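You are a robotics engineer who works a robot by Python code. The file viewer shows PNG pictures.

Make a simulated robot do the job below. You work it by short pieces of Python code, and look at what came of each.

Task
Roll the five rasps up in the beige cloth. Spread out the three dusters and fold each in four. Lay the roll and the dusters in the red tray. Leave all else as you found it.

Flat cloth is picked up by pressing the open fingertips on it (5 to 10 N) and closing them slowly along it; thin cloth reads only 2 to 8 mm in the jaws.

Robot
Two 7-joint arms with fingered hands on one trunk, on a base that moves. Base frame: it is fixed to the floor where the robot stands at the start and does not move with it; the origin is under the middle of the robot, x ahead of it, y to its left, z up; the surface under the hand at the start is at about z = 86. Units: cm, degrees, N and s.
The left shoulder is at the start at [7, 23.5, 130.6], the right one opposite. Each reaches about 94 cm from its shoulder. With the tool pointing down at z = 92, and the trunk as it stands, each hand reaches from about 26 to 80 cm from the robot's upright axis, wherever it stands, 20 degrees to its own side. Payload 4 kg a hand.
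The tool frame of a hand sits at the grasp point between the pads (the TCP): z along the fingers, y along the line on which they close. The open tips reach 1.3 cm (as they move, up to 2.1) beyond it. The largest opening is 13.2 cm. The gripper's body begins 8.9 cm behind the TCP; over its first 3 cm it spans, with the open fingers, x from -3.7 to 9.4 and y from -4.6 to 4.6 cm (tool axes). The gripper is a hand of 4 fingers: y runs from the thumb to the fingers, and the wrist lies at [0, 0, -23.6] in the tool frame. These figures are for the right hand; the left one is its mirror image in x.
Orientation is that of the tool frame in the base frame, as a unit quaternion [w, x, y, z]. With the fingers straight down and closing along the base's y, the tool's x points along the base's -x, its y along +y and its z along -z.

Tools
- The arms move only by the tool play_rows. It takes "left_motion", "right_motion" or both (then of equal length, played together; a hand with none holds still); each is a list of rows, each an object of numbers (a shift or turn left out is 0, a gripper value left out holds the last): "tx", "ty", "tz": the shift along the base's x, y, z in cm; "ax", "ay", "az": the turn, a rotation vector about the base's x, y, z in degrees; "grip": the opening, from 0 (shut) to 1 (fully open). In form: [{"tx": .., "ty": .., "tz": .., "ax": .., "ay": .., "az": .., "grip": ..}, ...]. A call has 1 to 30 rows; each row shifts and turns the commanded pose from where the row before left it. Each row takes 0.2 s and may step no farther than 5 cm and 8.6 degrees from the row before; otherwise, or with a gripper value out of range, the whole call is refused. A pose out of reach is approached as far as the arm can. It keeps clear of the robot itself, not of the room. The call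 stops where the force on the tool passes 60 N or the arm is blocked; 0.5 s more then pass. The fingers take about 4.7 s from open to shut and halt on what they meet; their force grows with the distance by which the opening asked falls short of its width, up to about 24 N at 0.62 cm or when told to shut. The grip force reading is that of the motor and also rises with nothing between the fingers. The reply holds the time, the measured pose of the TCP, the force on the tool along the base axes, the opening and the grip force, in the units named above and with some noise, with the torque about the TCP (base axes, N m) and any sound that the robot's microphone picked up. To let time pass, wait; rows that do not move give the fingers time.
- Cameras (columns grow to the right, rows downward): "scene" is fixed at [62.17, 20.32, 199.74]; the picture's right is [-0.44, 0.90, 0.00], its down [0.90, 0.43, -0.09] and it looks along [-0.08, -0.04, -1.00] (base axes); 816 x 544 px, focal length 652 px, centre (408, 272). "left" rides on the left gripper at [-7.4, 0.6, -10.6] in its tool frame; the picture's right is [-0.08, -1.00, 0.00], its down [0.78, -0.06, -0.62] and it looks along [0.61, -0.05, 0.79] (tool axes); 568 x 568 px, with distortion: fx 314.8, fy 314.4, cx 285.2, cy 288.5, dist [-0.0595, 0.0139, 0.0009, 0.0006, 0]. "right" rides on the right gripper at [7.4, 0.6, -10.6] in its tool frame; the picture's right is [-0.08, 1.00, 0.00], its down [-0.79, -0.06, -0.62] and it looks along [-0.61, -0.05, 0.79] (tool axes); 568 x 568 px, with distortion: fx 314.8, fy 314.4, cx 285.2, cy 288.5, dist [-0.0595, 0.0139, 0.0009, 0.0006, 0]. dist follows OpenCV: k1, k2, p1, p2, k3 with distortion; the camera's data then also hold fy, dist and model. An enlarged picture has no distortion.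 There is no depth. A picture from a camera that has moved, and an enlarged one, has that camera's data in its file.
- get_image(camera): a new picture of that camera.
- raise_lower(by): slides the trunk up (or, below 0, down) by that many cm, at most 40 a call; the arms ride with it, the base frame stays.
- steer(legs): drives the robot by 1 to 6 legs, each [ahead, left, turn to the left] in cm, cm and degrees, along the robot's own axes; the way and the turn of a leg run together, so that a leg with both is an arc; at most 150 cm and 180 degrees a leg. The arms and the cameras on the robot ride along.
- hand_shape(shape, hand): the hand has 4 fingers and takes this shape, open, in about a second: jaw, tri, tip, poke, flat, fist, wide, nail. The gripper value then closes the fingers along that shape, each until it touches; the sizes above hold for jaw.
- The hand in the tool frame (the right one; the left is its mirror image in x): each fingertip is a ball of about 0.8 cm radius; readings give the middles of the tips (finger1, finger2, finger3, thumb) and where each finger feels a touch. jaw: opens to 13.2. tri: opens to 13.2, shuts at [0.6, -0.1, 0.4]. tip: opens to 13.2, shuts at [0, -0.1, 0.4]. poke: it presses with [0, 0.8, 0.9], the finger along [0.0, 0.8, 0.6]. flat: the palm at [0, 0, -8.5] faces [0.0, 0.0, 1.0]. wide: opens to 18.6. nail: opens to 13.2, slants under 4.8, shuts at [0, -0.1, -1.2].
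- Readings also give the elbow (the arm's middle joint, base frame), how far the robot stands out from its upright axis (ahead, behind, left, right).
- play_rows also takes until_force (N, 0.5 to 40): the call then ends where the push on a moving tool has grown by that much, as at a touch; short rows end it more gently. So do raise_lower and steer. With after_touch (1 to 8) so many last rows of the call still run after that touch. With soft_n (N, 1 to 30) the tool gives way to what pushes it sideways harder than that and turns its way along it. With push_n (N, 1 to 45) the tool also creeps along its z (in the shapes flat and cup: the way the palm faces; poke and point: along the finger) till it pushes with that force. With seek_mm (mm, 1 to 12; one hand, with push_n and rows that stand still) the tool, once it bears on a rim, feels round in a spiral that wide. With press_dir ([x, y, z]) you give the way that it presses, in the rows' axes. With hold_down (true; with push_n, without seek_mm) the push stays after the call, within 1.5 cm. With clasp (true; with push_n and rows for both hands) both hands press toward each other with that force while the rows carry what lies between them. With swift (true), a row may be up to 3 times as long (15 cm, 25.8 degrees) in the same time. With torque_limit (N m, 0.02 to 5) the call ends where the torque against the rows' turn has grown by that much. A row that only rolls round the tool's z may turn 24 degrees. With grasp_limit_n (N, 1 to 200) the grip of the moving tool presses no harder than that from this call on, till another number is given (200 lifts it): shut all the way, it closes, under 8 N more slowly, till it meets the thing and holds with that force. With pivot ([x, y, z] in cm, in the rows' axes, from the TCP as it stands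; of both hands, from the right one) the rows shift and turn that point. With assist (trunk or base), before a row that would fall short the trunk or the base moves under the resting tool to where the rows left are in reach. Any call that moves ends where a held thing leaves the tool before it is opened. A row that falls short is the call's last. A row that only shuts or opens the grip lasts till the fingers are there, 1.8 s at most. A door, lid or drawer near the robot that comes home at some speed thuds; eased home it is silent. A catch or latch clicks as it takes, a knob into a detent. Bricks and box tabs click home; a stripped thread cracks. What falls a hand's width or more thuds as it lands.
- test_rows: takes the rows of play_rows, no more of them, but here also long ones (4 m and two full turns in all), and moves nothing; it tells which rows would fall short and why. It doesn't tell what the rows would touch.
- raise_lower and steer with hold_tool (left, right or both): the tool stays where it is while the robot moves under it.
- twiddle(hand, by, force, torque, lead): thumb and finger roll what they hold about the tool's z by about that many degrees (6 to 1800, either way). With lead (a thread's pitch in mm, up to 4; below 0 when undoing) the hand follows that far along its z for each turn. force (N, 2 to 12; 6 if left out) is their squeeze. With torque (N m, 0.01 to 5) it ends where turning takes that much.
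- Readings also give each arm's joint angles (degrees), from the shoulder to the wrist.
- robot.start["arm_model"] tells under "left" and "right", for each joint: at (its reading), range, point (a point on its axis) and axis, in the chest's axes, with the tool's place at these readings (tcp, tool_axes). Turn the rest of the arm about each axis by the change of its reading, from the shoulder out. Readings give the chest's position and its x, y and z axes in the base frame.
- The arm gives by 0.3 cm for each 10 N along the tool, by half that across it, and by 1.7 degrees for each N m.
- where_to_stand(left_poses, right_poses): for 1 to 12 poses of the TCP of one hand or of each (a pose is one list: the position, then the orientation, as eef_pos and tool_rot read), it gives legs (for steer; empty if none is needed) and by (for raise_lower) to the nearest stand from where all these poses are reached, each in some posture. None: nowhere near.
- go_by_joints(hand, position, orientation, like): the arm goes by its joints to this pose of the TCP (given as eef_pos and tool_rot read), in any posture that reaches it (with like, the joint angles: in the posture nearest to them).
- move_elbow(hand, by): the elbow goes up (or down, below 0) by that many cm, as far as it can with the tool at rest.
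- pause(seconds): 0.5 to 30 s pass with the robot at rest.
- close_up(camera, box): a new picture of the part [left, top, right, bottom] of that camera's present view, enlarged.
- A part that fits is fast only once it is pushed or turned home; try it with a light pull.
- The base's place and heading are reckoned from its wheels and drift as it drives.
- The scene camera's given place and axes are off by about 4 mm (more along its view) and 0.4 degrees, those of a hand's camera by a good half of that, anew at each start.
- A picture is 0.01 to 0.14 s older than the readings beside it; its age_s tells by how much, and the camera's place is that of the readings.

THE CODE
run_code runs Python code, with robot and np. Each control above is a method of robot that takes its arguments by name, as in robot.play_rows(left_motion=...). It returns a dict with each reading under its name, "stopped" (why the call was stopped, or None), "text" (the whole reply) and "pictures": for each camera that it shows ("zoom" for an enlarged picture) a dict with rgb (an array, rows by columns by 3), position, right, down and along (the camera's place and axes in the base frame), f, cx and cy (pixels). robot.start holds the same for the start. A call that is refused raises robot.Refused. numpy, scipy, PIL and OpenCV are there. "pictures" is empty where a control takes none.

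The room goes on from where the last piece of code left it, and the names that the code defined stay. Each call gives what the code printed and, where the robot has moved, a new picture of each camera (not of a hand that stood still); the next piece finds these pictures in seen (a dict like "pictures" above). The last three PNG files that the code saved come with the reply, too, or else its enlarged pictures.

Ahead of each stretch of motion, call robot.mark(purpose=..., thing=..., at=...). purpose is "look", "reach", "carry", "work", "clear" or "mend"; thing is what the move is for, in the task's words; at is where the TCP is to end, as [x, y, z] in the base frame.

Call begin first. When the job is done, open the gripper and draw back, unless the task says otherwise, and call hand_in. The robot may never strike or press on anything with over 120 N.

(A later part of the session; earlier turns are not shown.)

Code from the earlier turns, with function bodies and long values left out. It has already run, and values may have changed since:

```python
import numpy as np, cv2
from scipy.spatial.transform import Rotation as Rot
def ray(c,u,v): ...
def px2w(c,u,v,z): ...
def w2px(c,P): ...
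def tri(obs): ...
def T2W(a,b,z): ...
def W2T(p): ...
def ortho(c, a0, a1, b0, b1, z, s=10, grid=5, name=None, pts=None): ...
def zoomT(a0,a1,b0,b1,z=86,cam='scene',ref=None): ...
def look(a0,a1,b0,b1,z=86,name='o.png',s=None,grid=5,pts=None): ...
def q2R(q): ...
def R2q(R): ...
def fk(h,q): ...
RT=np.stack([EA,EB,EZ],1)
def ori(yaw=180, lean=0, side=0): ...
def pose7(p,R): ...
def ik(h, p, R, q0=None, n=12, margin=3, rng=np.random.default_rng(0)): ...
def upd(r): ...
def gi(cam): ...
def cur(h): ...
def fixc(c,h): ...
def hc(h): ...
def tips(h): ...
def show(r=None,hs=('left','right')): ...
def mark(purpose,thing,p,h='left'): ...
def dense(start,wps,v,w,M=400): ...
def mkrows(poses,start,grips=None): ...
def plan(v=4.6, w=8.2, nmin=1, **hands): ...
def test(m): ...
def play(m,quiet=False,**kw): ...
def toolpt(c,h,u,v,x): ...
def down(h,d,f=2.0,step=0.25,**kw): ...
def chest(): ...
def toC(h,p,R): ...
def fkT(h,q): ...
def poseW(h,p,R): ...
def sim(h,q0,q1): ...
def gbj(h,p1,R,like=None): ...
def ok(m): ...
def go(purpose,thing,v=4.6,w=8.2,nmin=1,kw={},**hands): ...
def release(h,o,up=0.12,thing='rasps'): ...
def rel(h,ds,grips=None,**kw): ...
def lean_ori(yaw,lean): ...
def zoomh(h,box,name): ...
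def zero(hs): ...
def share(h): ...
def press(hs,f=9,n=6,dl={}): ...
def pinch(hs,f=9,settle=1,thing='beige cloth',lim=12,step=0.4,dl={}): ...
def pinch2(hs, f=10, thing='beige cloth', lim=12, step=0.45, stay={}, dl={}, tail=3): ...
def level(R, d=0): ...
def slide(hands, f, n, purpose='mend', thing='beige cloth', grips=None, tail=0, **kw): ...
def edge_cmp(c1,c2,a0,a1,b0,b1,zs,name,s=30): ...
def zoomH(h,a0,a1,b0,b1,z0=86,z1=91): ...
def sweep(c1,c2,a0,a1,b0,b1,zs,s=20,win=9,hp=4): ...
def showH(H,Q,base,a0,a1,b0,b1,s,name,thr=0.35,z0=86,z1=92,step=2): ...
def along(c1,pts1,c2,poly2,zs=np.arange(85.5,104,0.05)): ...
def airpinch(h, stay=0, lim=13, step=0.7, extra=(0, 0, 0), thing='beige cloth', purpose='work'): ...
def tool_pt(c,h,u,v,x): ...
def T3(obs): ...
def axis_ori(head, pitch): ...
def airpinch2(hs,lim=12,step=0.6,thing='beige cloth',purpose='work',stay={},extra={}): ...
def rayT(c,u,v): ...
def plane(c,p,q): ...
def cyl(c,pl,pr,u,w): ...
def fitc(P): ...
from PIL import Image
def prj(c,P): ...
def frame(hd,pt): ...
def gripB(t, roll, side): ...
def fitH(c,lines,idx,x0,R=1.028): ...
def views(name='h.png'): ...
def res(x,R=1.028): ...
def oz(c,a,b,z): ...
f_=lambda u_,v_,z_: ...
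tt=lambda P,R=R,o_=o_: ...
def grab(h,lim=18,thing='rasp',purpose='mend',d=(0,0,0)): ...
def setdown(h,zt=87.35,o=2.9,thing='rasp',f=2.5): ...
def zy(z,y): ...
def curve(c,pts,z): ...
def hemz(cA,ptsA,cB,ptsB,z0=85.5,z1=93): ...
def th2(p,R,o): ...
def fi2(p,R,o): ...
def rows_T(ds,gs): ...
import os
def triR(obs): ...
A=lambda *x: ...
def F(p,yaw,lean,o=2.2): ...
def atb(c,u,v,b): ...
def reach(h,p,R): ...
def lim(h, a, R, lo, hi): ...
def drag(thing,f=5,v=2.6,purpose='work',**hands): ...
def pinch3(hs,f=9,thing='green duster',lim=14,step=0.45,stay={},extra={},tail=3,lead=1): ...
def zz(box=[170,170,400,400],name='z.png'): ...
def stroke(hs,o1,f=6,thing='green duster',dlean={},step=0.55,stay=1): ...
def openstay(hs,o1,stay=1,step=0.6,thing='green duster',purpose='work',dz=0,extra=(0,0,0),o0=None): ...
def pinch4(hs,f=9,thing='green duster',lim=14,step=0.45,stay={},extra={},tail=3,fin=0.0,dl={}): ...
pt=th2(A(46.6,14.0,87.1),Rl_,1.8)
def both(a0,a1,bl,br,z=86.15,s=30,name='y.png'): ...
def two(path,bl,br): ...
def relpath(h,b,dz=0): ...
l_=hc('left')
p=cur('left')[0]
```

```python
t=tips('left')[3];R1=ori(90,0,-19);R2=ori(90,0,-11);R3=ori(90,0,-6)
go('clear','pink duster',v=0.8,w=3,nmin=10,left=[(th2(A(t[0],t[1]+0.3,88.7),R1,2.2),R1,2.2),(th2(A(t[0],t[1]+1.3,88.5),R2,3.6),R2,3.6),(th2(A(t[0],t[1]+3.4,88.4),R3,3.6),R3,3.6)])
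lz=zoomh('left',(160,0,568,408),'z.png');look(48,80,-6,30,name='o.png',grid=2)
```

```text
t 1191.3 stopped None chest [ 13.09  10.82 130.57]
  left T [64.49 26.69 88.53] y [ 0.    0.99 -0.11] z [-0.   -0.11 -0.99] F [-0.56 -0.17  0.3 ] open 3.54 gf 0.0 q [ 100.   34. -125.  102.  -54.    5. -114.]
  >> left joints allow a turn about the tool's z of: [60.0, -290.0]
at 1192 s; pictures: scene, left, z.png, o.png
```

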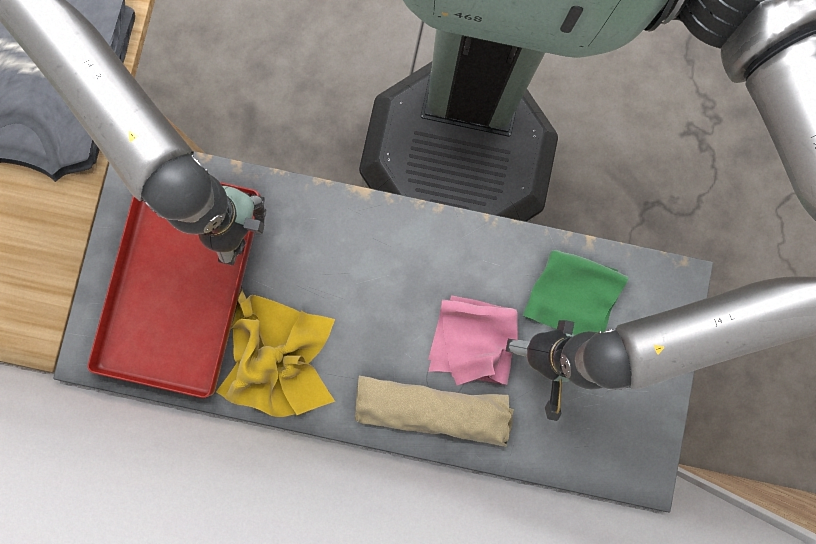

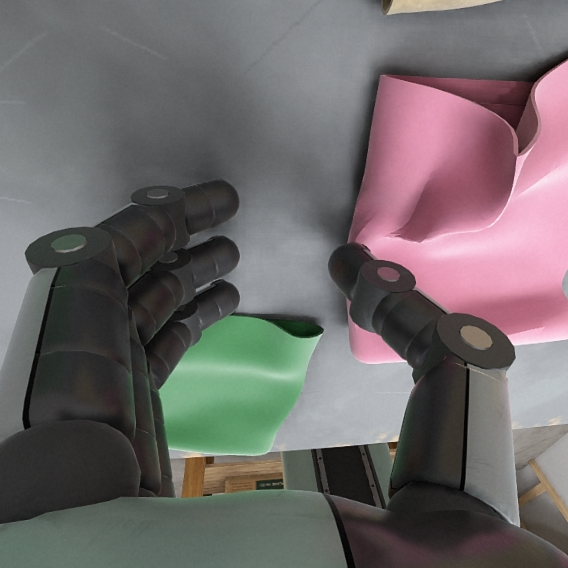

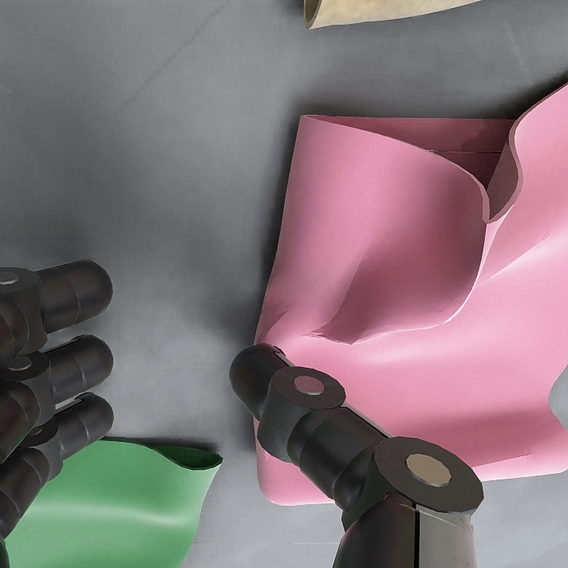

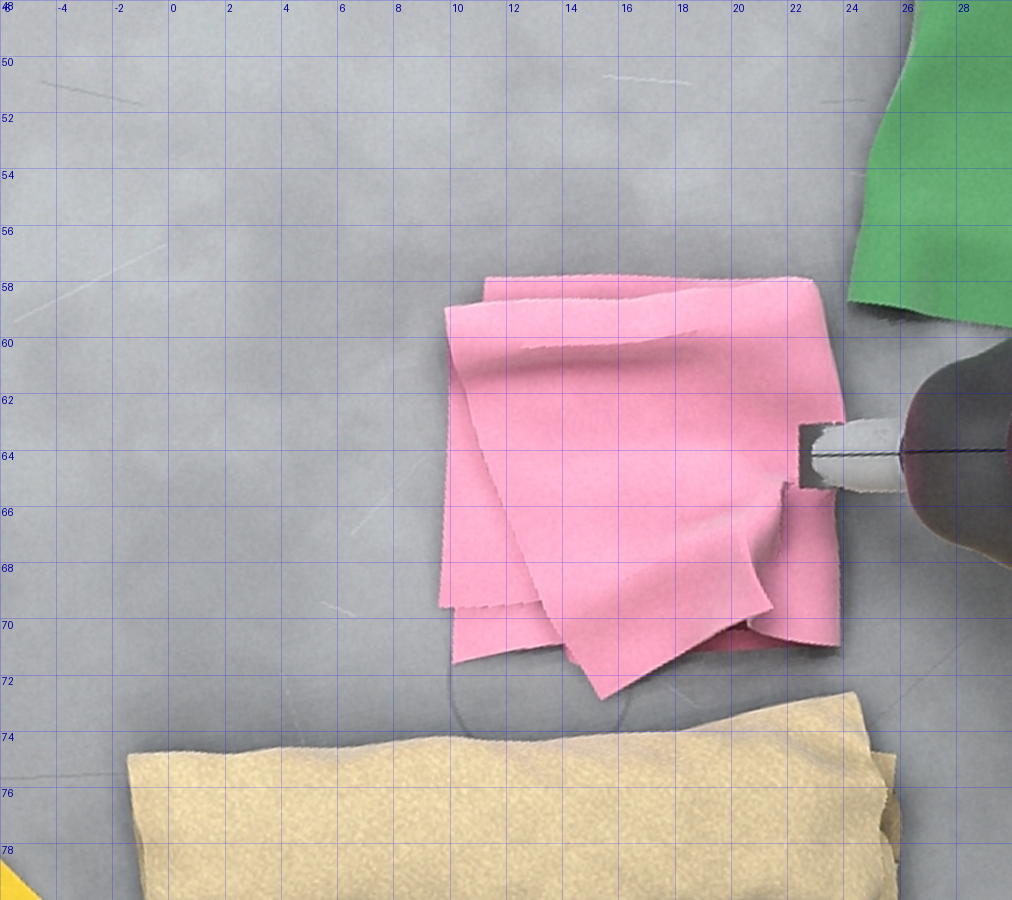

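```python
Rc=ori(100,0,20);p=cur('left')[0]
pt=th2(A(71.7,15.6,88.3),Rc,5.5);print(pt,reach('left',pt,Rc))
go('mend','pink duster',v=3,left=[(p+A(0.5,-0.5,3.5),ori(92,0,0),5.5),(pt+A(-0.5,1,3.2),Rc,5.5),(pt,Rc,5.5)])
print(tips('left'))
l_=hc('left');ortho(l_,62,78,6,26,86.25,s=45,grid=1,name='y.png',pts=[t[:2] for t in tips('left')])
```

```text
Traceback (most recent call last):
  File "code455", line 2, in <module>
    pt=th2(A(71.7,15.6,88.3),Rc,5.5);print(pt,reach('left',pt,Rc))
                                              ~~~~~^^^^^^^^^^^^^^
  File "code374", line 4, in reach
    t=i/n;q=p0+(A(*p)-p0)*t;q[2]+=4*np.sin(np.pi*t);poses.append((q,sl(R0,R,t)))
                                                                    ~~^^^^^^^^
TypeError: 'float' object is not callable
at 1192 s; pictures: none, as the robot has not moved
```

```python
def sl(R0,R1,t): return Rot.from_rotvec(Rot.from_matrix(R1@R0.T).as_rotvec()*t).as_matrix()@R0
Rc=ori(100,0,20);p=cur('left')[0]
pt=th2(A(71.7,15.6,88.3),Rc,5.5);print(pt,reach('left',pt,Rc))
go('mend','pink duster',v=3,left=[(p+A(0.5,-0.5,3.5),ori(92,0,0),5.5),(pt+A(-0.5,1,3.2),Rc,5.5),(pt,Rc,5.5)])
print(tips('left'))
l_=hc('left');ortho(l_,62,78,6,26,86.25,s=45,grid=1,name='y.png',pts=[t[:2] for t in tips('left')])
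```

```text
[71.06 18.89 89.92] True
t 1193.7 stopped None chest [ 13.1   10.74 130.52]
  left T [70.96 18.82 89.94] y [-0.18  0.92  0.34] z [-0.    0.34 -0.94] F [-0.53 -0.08  0.3 ] open 5.42 gf 0.0 q [  99.   -6. -131.   68.  -73.   17.  -99.]
  >> left joints allow a turn about the tool's z of: [80.0, -270.0]
[[72.6  22.58 90.81]
 [70.32 22.28 90.65]
 [68.1  21.84 90.4 ]
 [71.64 15.64 88.35]]
at 1194 s; pictures: scene, left, y.png
```

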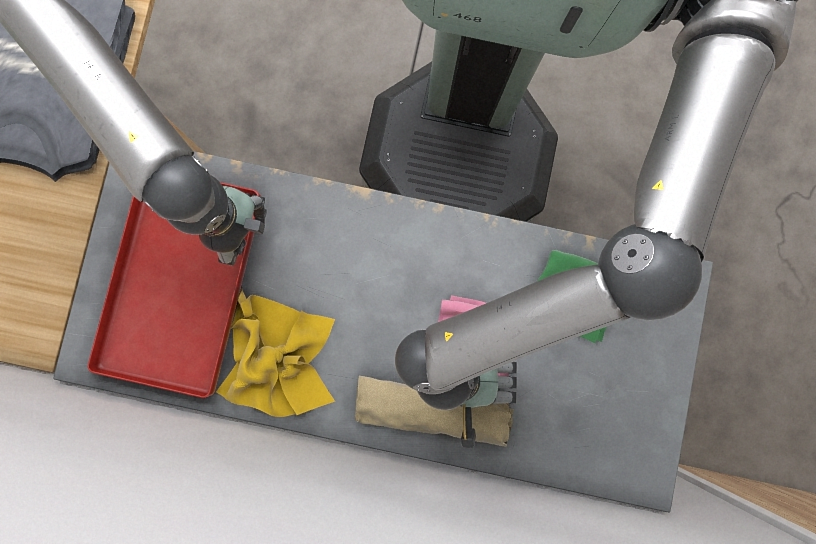

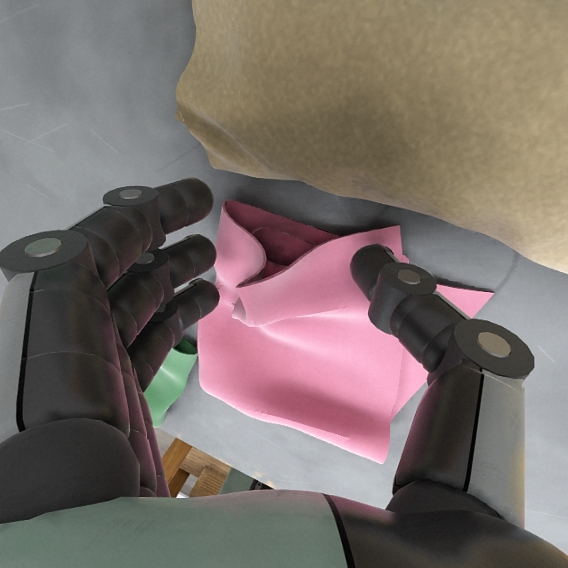

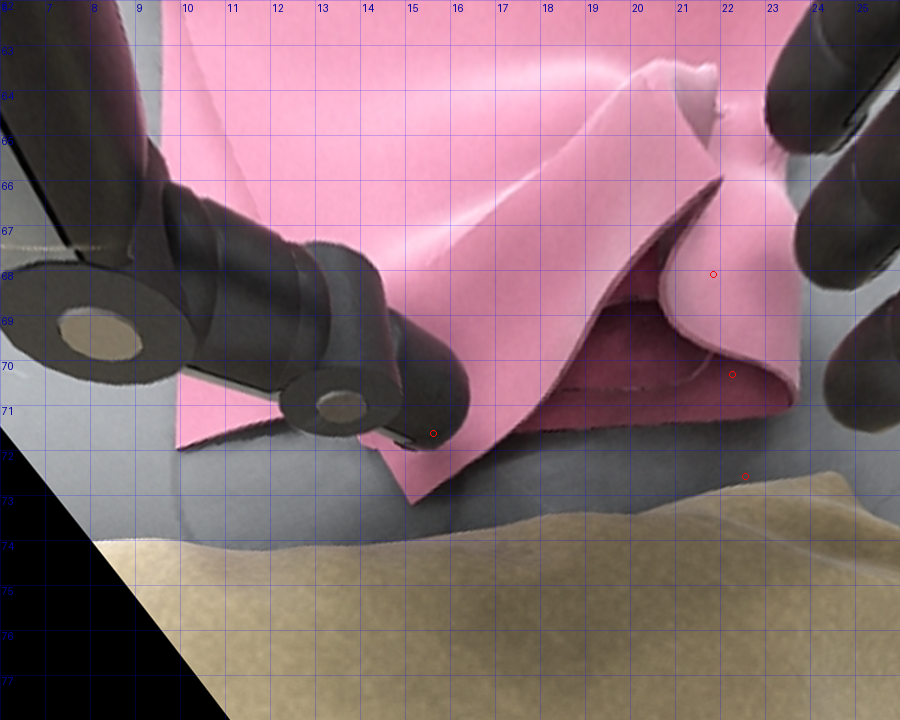

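```python
lz=zoomh('left',(200,170,360,330),'z1.png');lz2=zoomh('left',(350,190,510,350),'z2.png')
Image.fromarray(np.hstack([lz['rgb'],lz2['rgb']])).resize((1700,850),Image.LANCZOS).save('z.png');os.remove('z1.png');os.remove('z2.png')
rz=zoomh('right',(190,350,330,470),'y.png')
```

```text
at 1194 s; pictures: z.png, y.png
```

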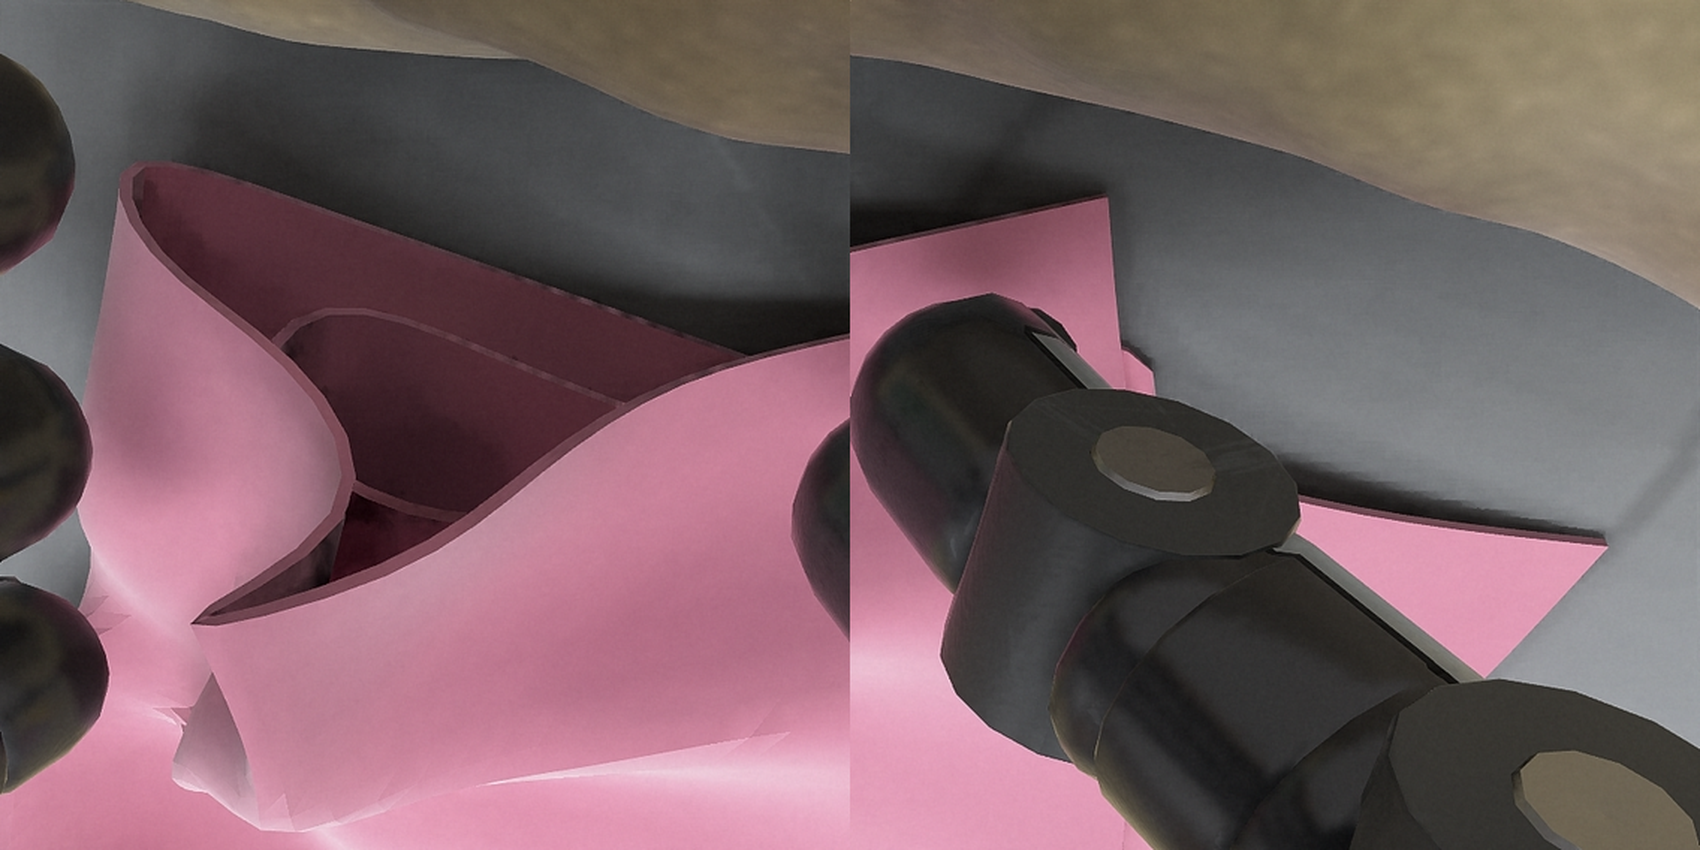

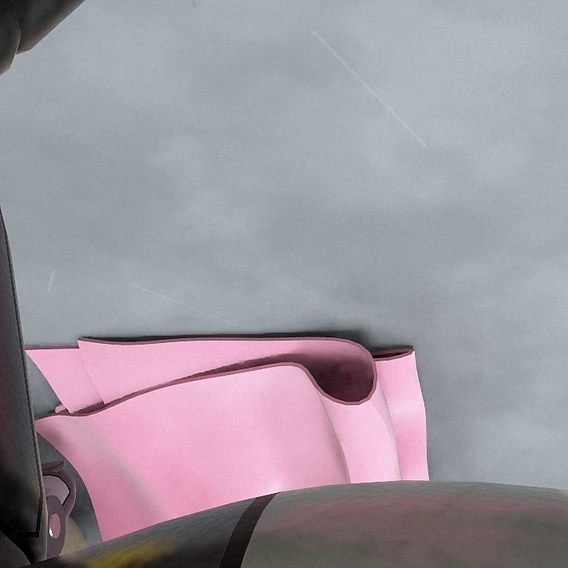

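```python
l_=hc('left');cs=np.array([65.2,5.13,199.74])
def tri_scene(c,u,v,ab):
    o,d=ray(c,u,v);o=W2T(o);d=RT.T@d;d=d/np.linalg.norm(d)
    d2=np.array([ab[0],ab[1],86])-cs;d2/=np.linalg.norm(d2)
    M=np.stack([d,-d2],1);s,*_=np.linalg.lstsq(M,cs-o,rcond=None);return (o+d*s[0]).round(2),(cs+d2*s[1]).round(2)
print(tri_scene(l_,237,287,(69.65,21.45)))
print(tri_scene(l_,266,260,(70.2,20.55)))
print(tri_scene(l_,224,203,(71.0,23.85)))
```

```text
(array([69.41, 20.53, 90.28]), array([69.48, 20.83, 90.32]))
(array([70.07, 20.08, 88.41]), array([70.09, 20.22, 88.43]))
(array([70.89, 23.64, 86.28]), array([70.98, 23.8 , 86.31]))
at 1194 s; pictures: none, as the robot has not moved
```

```python
Ra=ori(98,0,8);Rb=ori(95,0,-4)
go('mend','pink duster',v=0.9,w=4,left=[(fi2(A(70.0,21.3,89.6),Ra,5.5),Ra,5.5),(fi2(A(69.8,18.3,88.7),Rb,5.5),Rb,5.5)])
print(tips('left'))
lz=zoomh('left',(140,100,520,480),'z.png')
```

```text
t 1195.7 stopped None chest [ 13.08  10.78 130.52]
  left T [70.16 14.84 89.41] y [-0.08  0.99 -0.07] z [ 0.   -0.07 -1.  ] F [-0.39  0.09  0.2 ] open 5.42 gf 0.1 q [  98.   12. -123.   83.  -56.   13. -103.]
  >> left joints allow a turn about the tool's z of: [80.0, -290.0]
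[[72.16 18.45 88.69]
 [69.86 18.34 88.64]
 [67.61 18.05 88.56]
 [70.5  11.24 89.27]]
at 1196 s; pictures: scene, left, z.png
```

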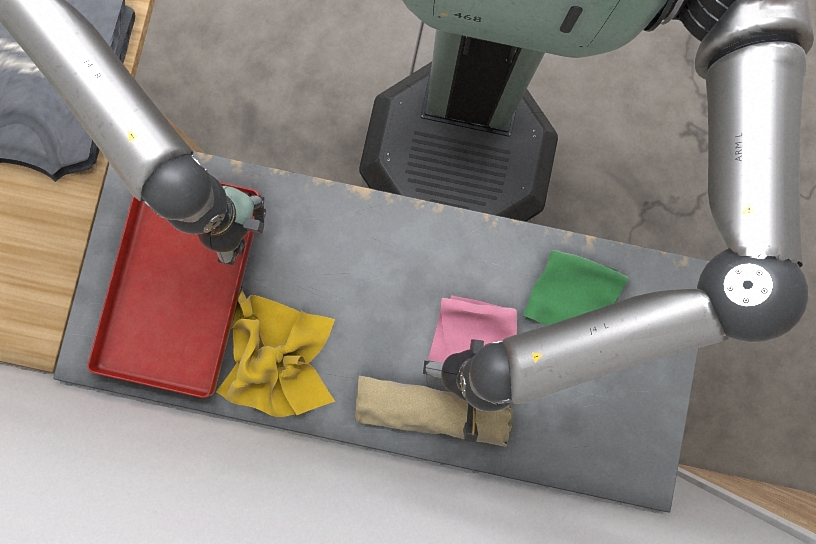

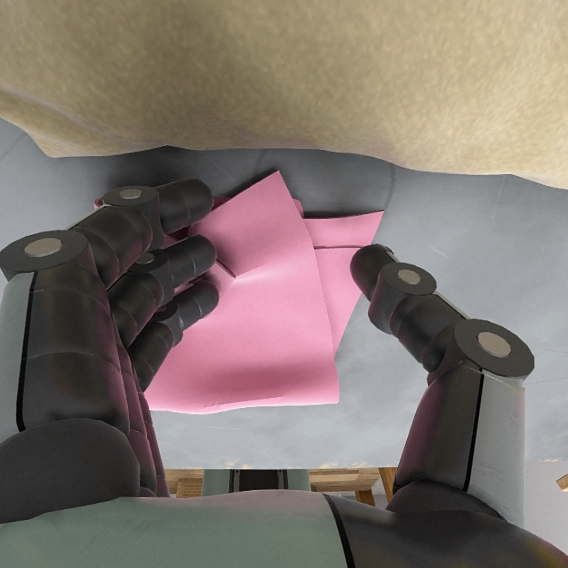

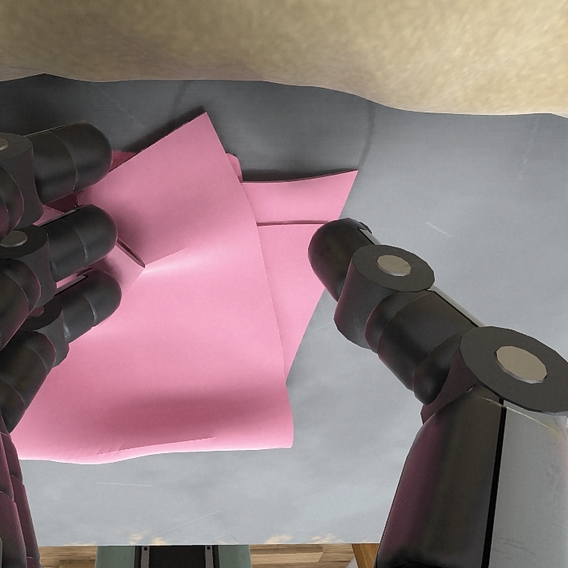

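```python
for s in (-10,-15,-20,-25):
    R_=ori(180,-14,s);print(s,reach('left',th2(A(67.6,-9.3,87.05),R_,1.8),R_), (R_@np.array([[2.3,1.7,.5],[-2.3,1.7,.5],[0,-1.85,.4]]).T)[2].round(2))
c,_=look(58,86,-28,4,name='o.png',grid=2)
```

```text
-10 False [ 0.33 -0.46 -0.83]
-15 True [ 0.53 -0.65 -0.82]
-20 True [ 0.73 -0.83 -0.8 ]
-25 True [ 0.92 -1.   -0.78]
at 1196 s; pictures: scene, o.png
```

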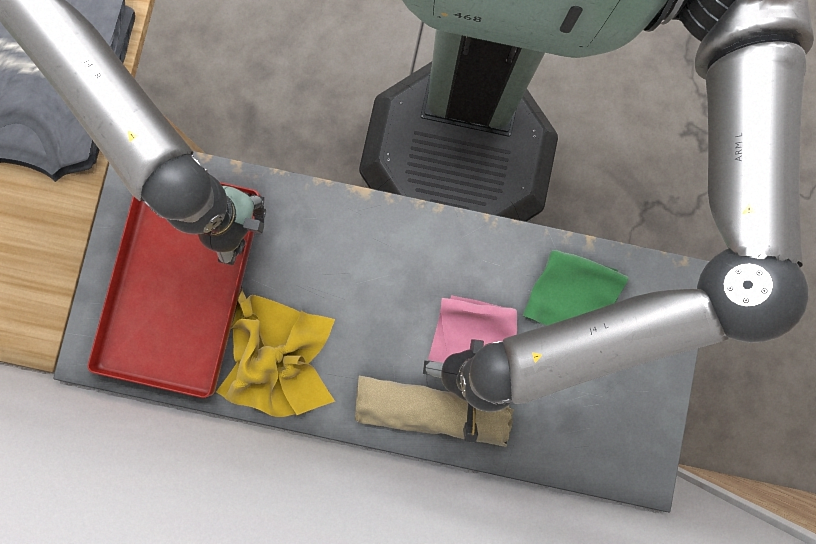

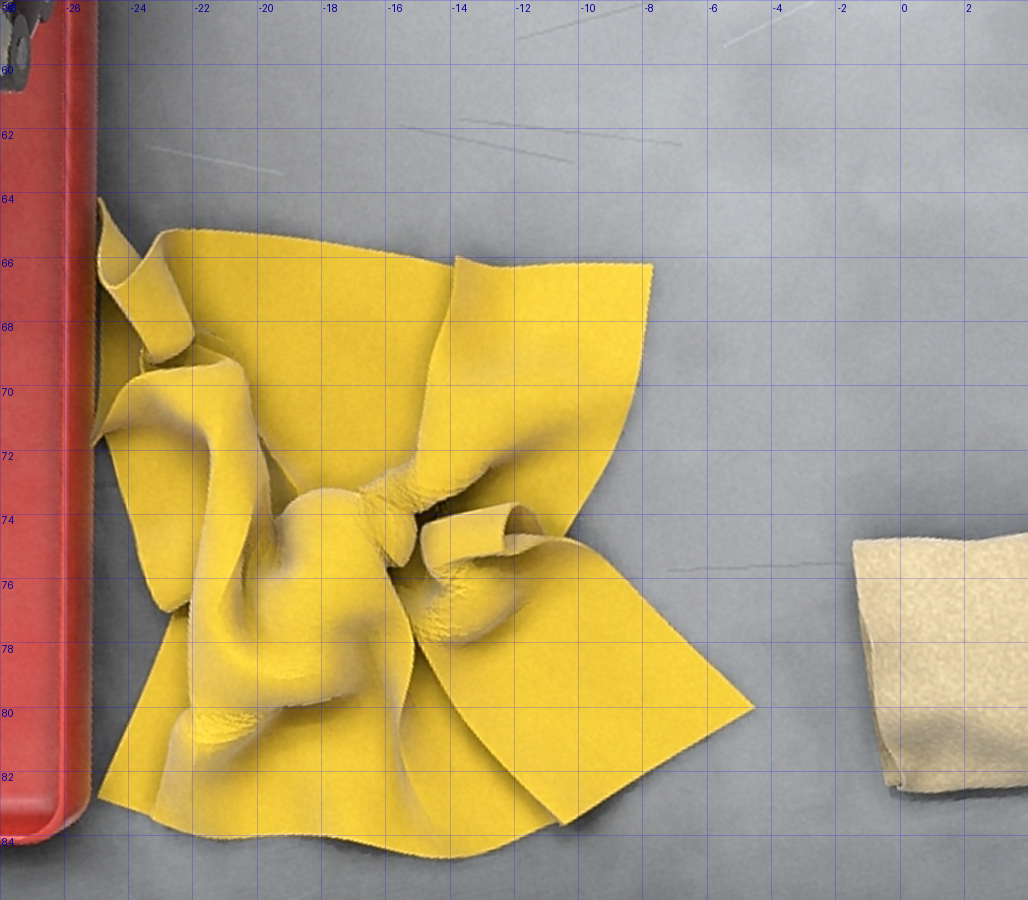

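```python
Ry=ori(228,-13,-17);p=cur('left')[0]
pt=th2(A(67.7,-9.3,87.9),Ry,1.8);print(pt,reach('left',pt,Ry))
go('reach','yellow duster',left=[(p+A(-0.3,0,3.5),ori(100,0,-4),1.8),(A(65,3,94),ori(170,-6,-12),1.8),(pt+A(-0.3,1,2.5),Ry,1.8),(pt,Ry,1.8)])
print(tips('left'))
l_=hc('left');ortho(l_,60,76,-18,0,86.2,s=45,grid=2,name='y.png',pts=[t[:2] for t in tips('left')]);c,_=look(44,86,-28,30,name='o.png',grid=2)
```

```text
[ 66.63 -10.46  88.95] True
t 1200.9 stopped None chest [ 13.11  10.63 130.5 ]
  left T [ 66.68 -10.45  88.93] y [-0.62 -0.69  0.36] z [-0.22 -0.29 -0.93] F [-0.41 -0.   -0.4 ] open 1.89 gf 0.0 q [  84.  -22. -116.   35.  -61.   35.   24.]
  >> left joints allow a turn about the tool's z of: [230.0, -150.0]
[[ 63.81 -10.24  88.91]
 [ 65.52 -11.8   89.06]
 [ 67.25 -13.27  89.14]
 [ 67.78  -9.33  88.02]]
at 1201 s; pictures: scene, left, y.png, o.png
```

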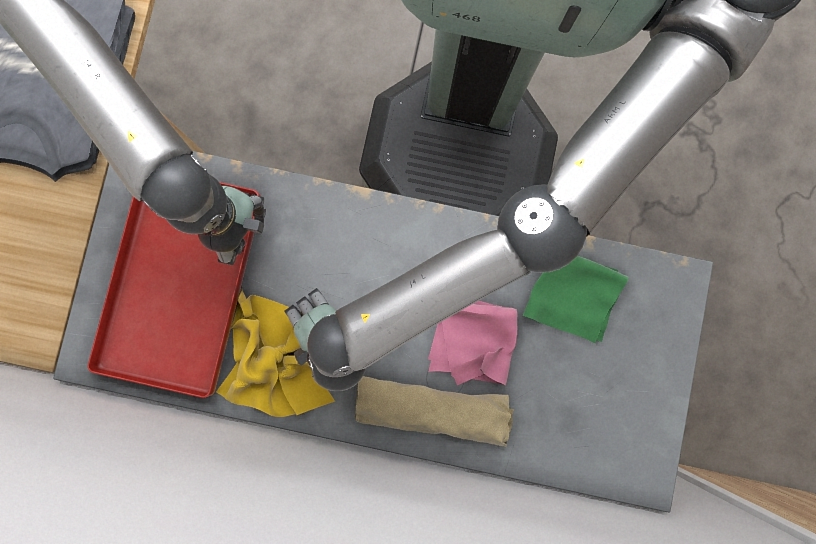

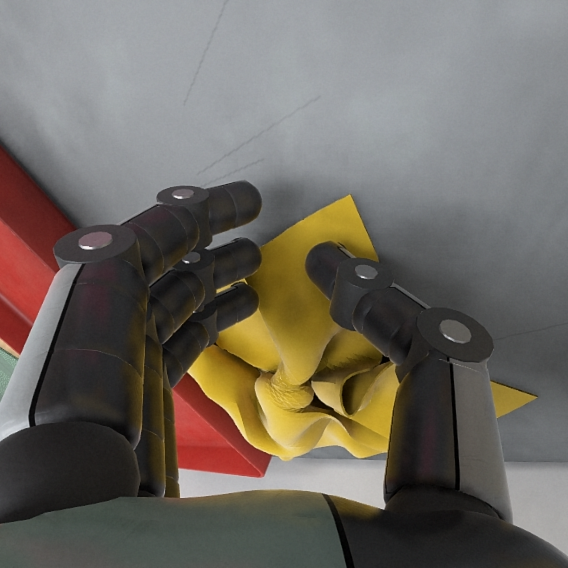

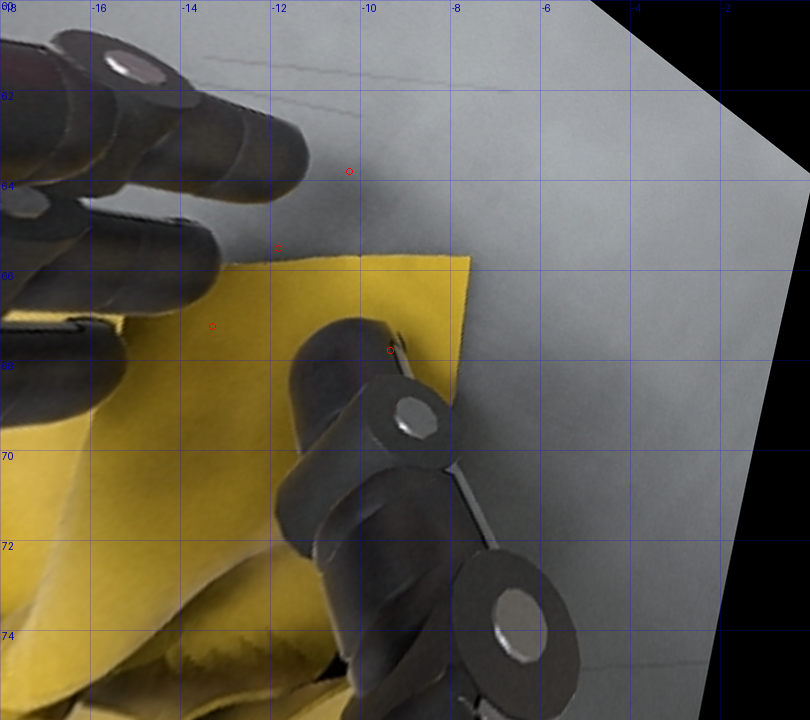

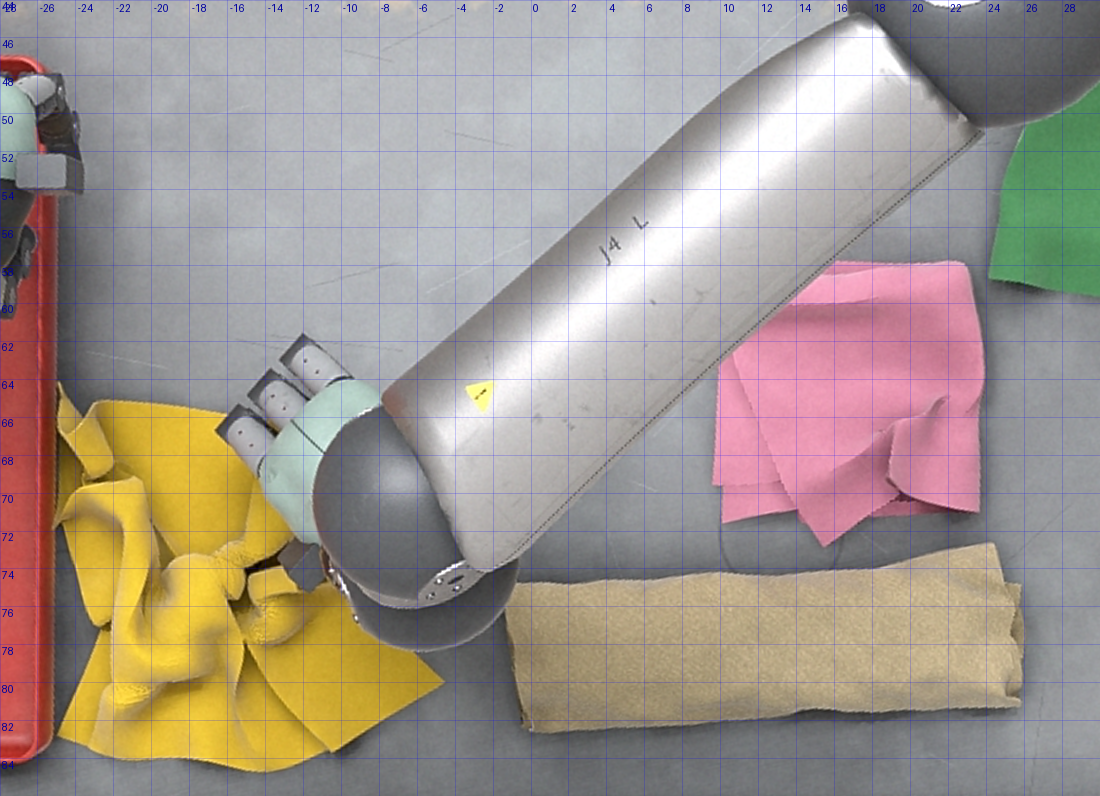

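```python
go('reach','yellow duster',v=1.0,left=[(th2(A(67.4,-9.3,87.0),Ry,1.8),Ry,1.8)])
zero(['left']);mark('work','yellow duster',cur('left')[0],'left')
press(['left'],f=9,n=5)
p=cur('left')[0];t=tips('left')[3];d=p-t;print(t)
drag('yellow duster',f=9,v=1.6,left=[(60+d[0],-7.5+d[1],228),(53+d[0],-3.5+d[1],228),(47.2+d[0],2.3+d[1],228)])
print(tips('left'))
c,_=look(40,86,-30,28,name='o.png')
```

```text
t 1201.8 stopped None chest [ 13.1   10.63 130.5 ]
  left T [ 66.24 -10.43  88.04] y [-0.63 -0.69  0.36] z [-0.22 -0.29 -0.93] F [-0.46  0.21 -0.2 ] open 1.89 gf 0.0 q [  84.  -22. -116.   35.  -61.   34.   23.]
  >> left joints allow a turn about the tool's z of: [230.0, -150.0]
left thumb share,F,x (1.36, 11.9, 0.2) z 87.75 tips z [0.58 0.52 0.5  0.29] [0.22, -0.22, 0.07] None
[67.21 -9.55 86.89]
t 1207.2 stopped None chest [ 12.97  10.71 130.5 ]
  left T [46.06  1.03 87.91] y [-0.62 -0.69  0.36] z [-0.21 -0.29 -0.93] F [ 0.72 -2.13 10.9 ] open 1.92 gf 0.0 q [  77.   13. -101.  108.  -63.   -5.   50.]
  >> left joints allow a turn about the tool's z of: [240.0, -130.0]
[[43.18  1.24 87.88]
 [44.89 -0.32 88.04]
 [46.62 -1.79 88.13]
 [47.    2.14 87.17]]
at 1207 s; pictures: scene, left, o.png
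```

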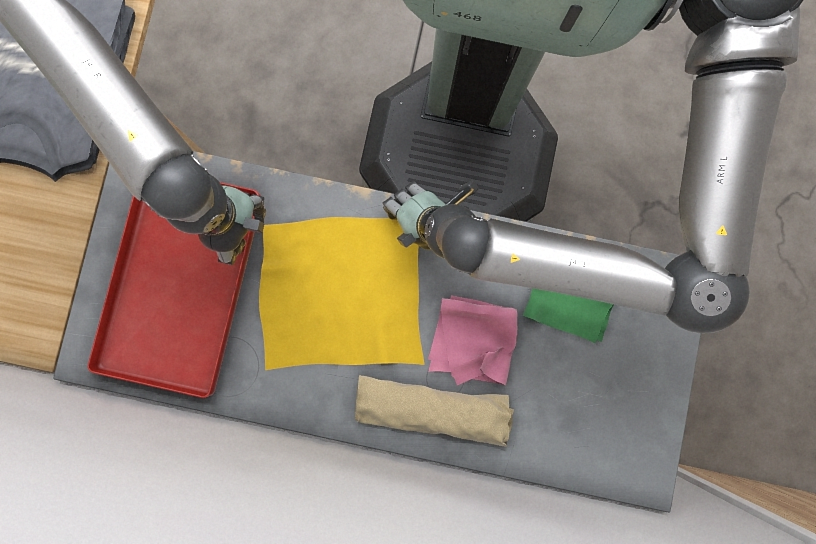

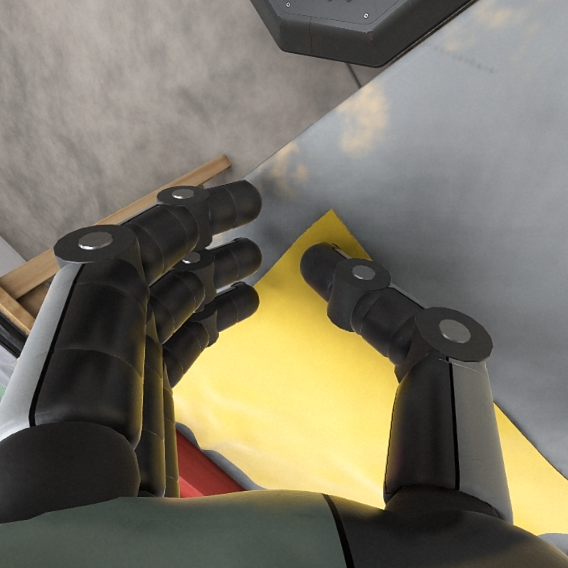

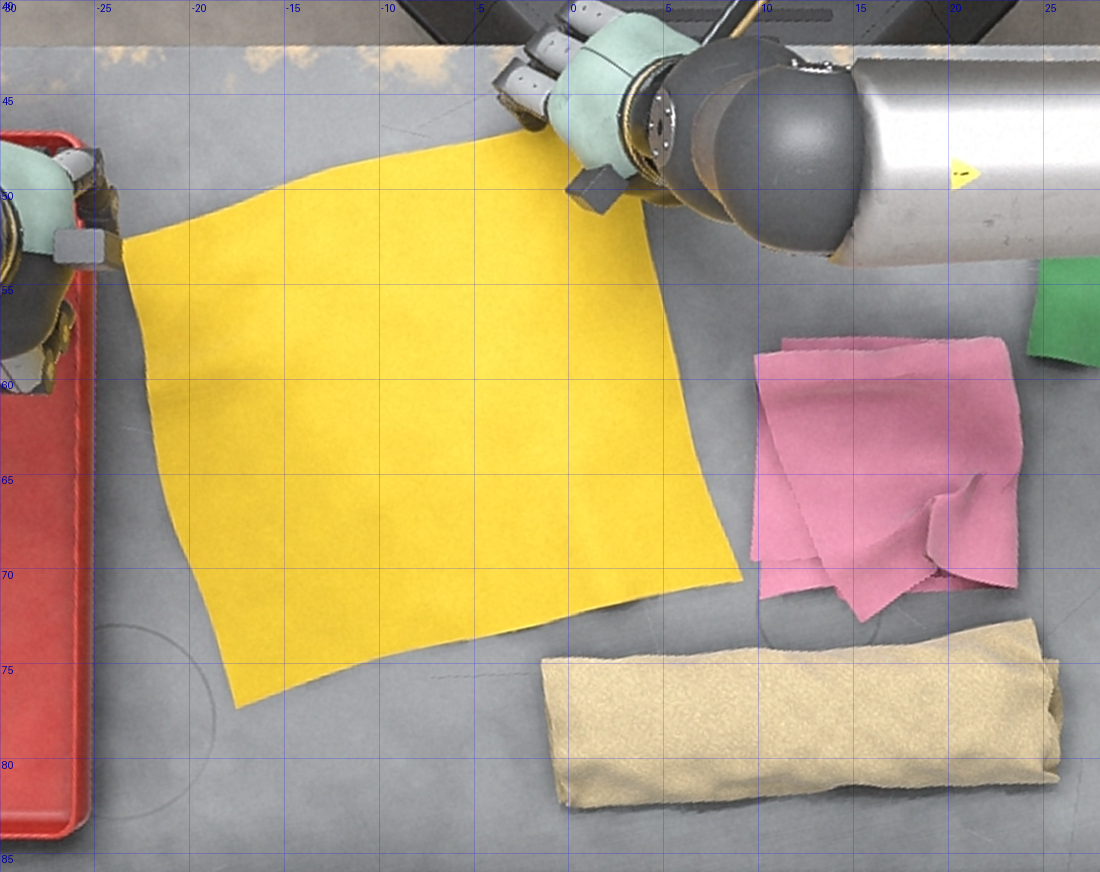

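```python
pl=cur('left')[0];R0=ori(193.5)
go('reach','yellow duster',left=[(pl+A(0.5,0.3,2),None,4.0),(A(54,2.5,91.8),ori(205,-4,-6),4.0),(A(59.0,2.5,89.6),R0,4.0)],
   right=[(A(61,-20,95),ori(188),4.0),(A(64.4,-18.5,89.7),R0,4.0)])
c,_=look(42,80,-28,12,name='o.png',grid=2)
both(44,80,(-8,12),(-28,-8),s=26)
print(tips('left'),tips('right'))
```

```text
t 1209.4 stopped None chest [ 13.1   10.77 130.53]
  left T [58.93  2.76 89.11] y [-0.97 -0.24  0.  ] z [-0.    0.01 -1.  ] F [-0.66  0.26  0.1 ] open 4.03 gf 0.1 q [  93.   -3. -112.   89.  -68.    4.   15.]
  right T [ 64.44 -18.43  89.71] y [-0.97 -0.24  0.  ] z [-0.01  0.   -1.  ] F [-0.19  0.05  0.9 ] open 3.93 gf 0.0 q [ 101.   44. -123.  101.  -64.    3.  -48.]
  >> left joints allow a turn about the tool's z of: [210.0, -160.0] | right joints allow a turn about the tool's z of: [220.0, -130.0]
[[55.6   4.32 88.65]
 [56.2   2.17 88.59]
 [56.8  -0.11 88.6 ]
 [61.83  3.54 88.71]] [[ 62.25 -21.36  89.12]
 [ 61.72 -19.13  89.23]
 [ 61.18 -16.84  89.2 ]
 [ 67.21 -17.83  89.27]]
at 1209 s; pictures: scene, right, left, o.png, y.png
```

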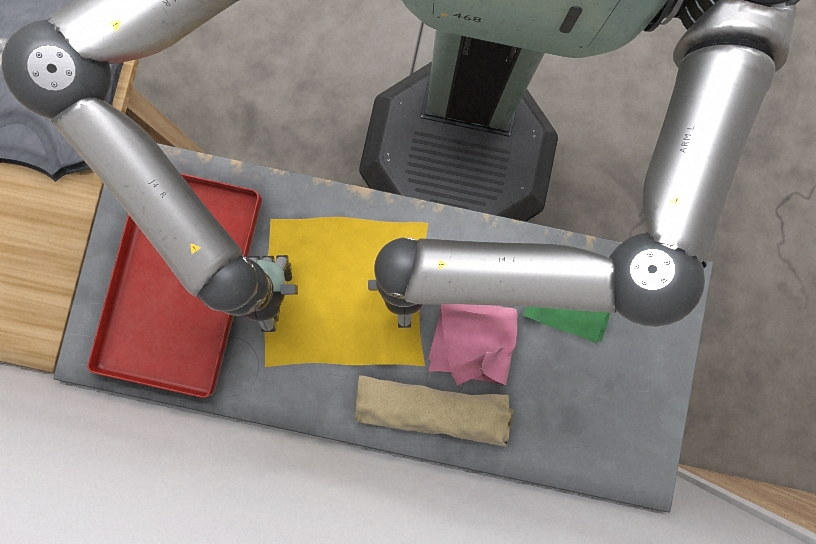

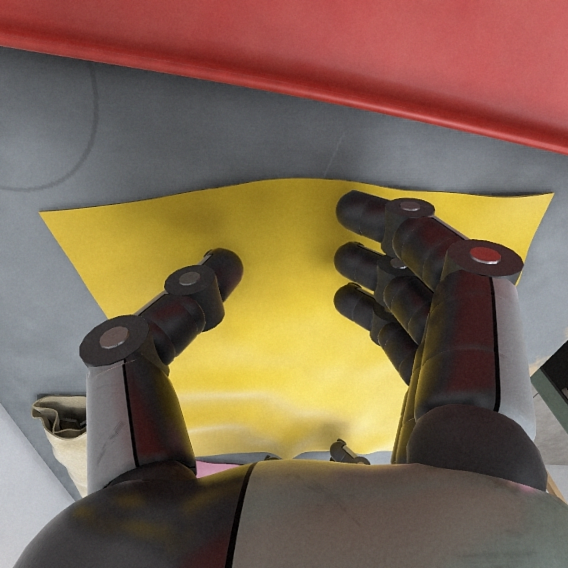

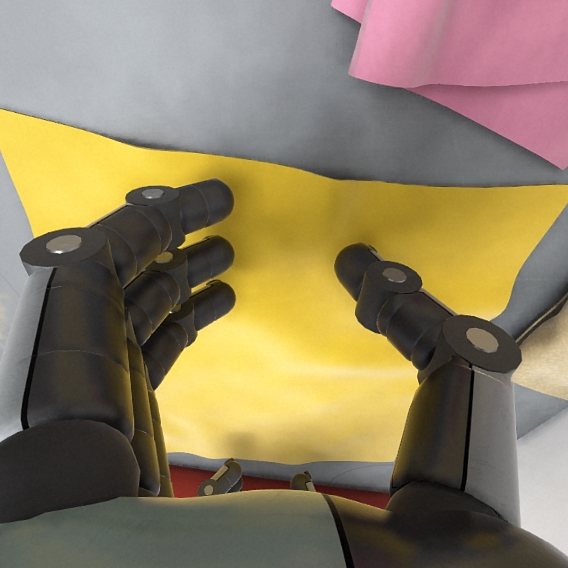

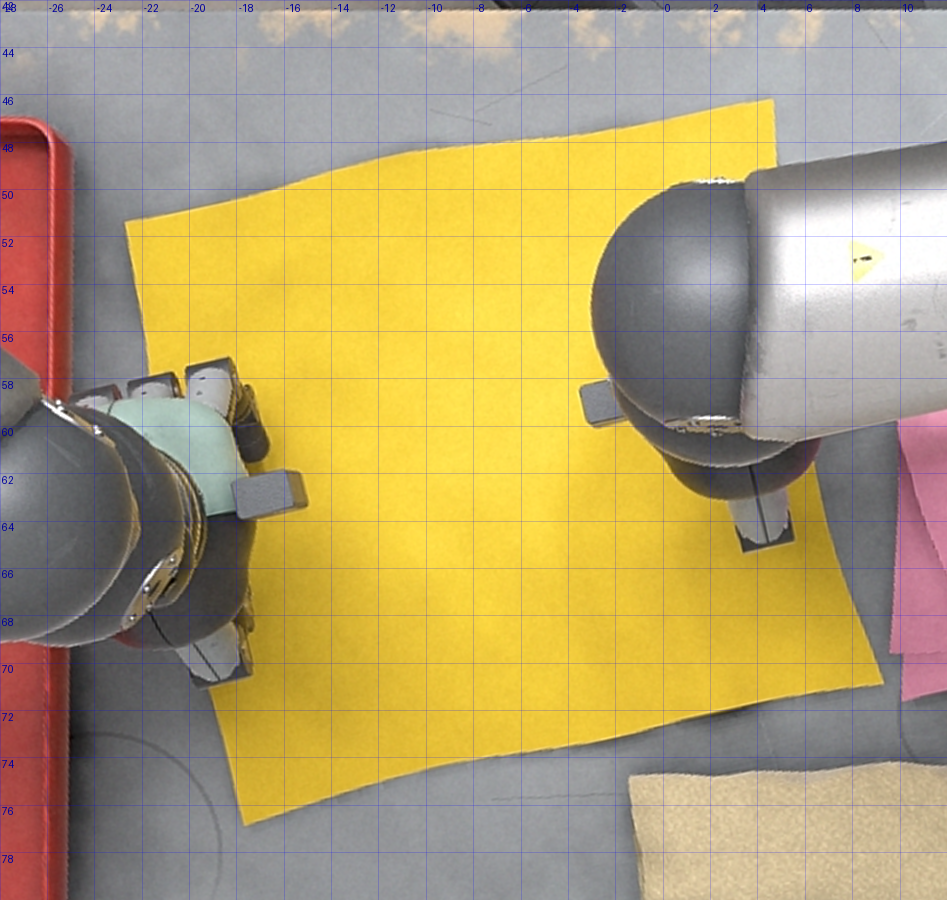

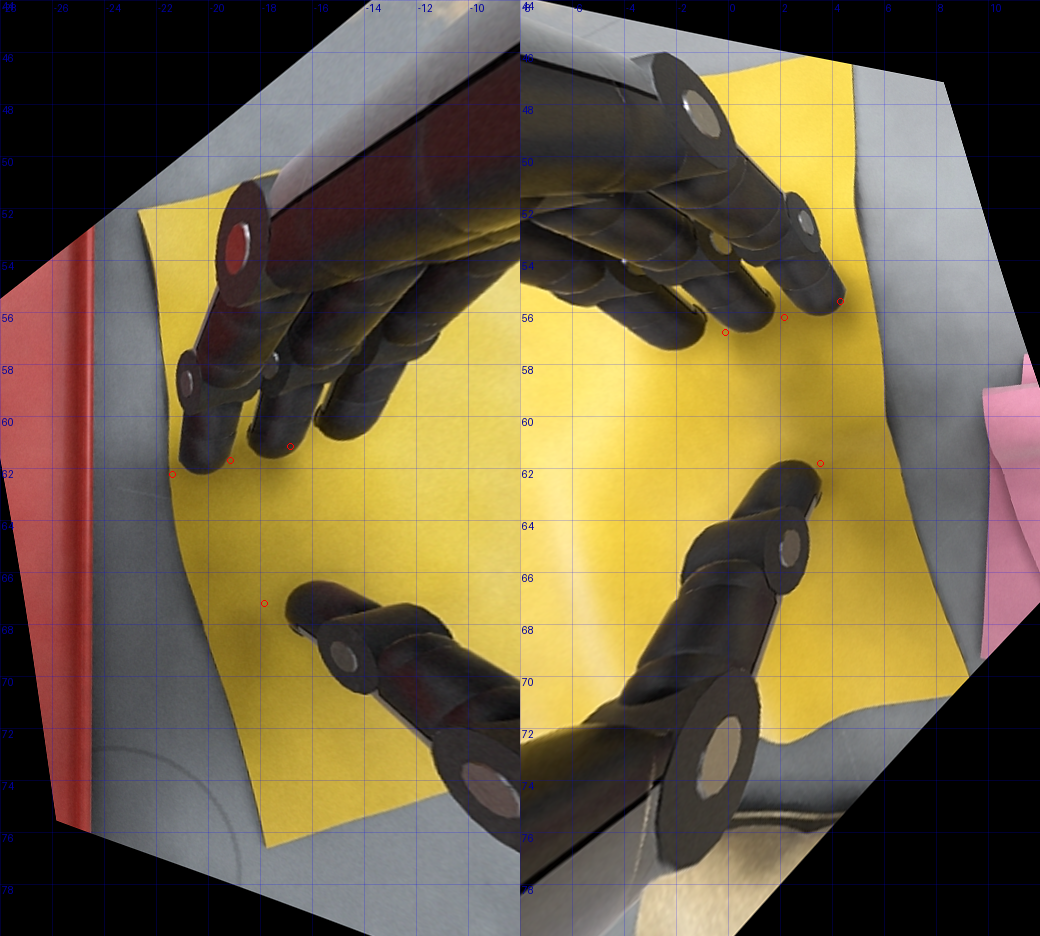

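```python
go('reach','yellow duster',v=1.3,left=[(A(58.95,2.8,87.5),ori(191.5,-1.3),4.0)],right=[(A(63.55,-17.9,87.7),ori(191.5,-0.2),4.0)])
zero(['left','right']);mark('work','yellow duster',cur('left')[0],'left')
press(['left','right'],f=9,n=6)
print(tips('left'),tips('right'))
```

```text
t 1211.1 stopped None chest [ 13.1   10.73 130.53]
  left T [59.    2.65 87.48] y [-0.98 -0.2   0.02] z [-0.02 -0.   -1.  ] F [-0.63 -0.05  0.1 ] open 4.03 gf 0.1 q [  92.   -3. -114.   86.  -66.    4.   11.]
  right T [ 63.5  -17.91  87.66] y [-0.98 -0.2   0.  ] z [-0.  0. -1.] F [-0.51 -0.39  0.5 ] open 3.93 gf 0.2 q [  98.   44. -123.  102.  -62.    0.  -45.]
  >> left joints allow a turn about the tool's z of: [200.0, -170.0] | right joints allow a turn about the tool's z of: [220.0, -130.0]
left thumb share,F,x (0.84, 7.5, 0.0) z 87.33 tips z [0.48 0.52 0.5  0.37] [0.1, -0.24, 0.01] None
right thumb share,F,x (0.44, 10.4, 0.7) z 87.51 tips z [0.59 0.49 0.62 0.22] [-0.01, -0.05, 0.0] None
[[55.79  4.35 86.89]
 [56.3   2.18 86.85]
 [56.82 -0.12 86.87]
 [61.9   3.24 86.92]] [[ 61.25 -20.76  86.93]
 [ 60.8  -18.51  87.03]
 [ 60.41 -16.21  86.9 ]
 [ 66.38 -17.32  87.28]]
at 1213 s; pictures: scene, right, left
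```

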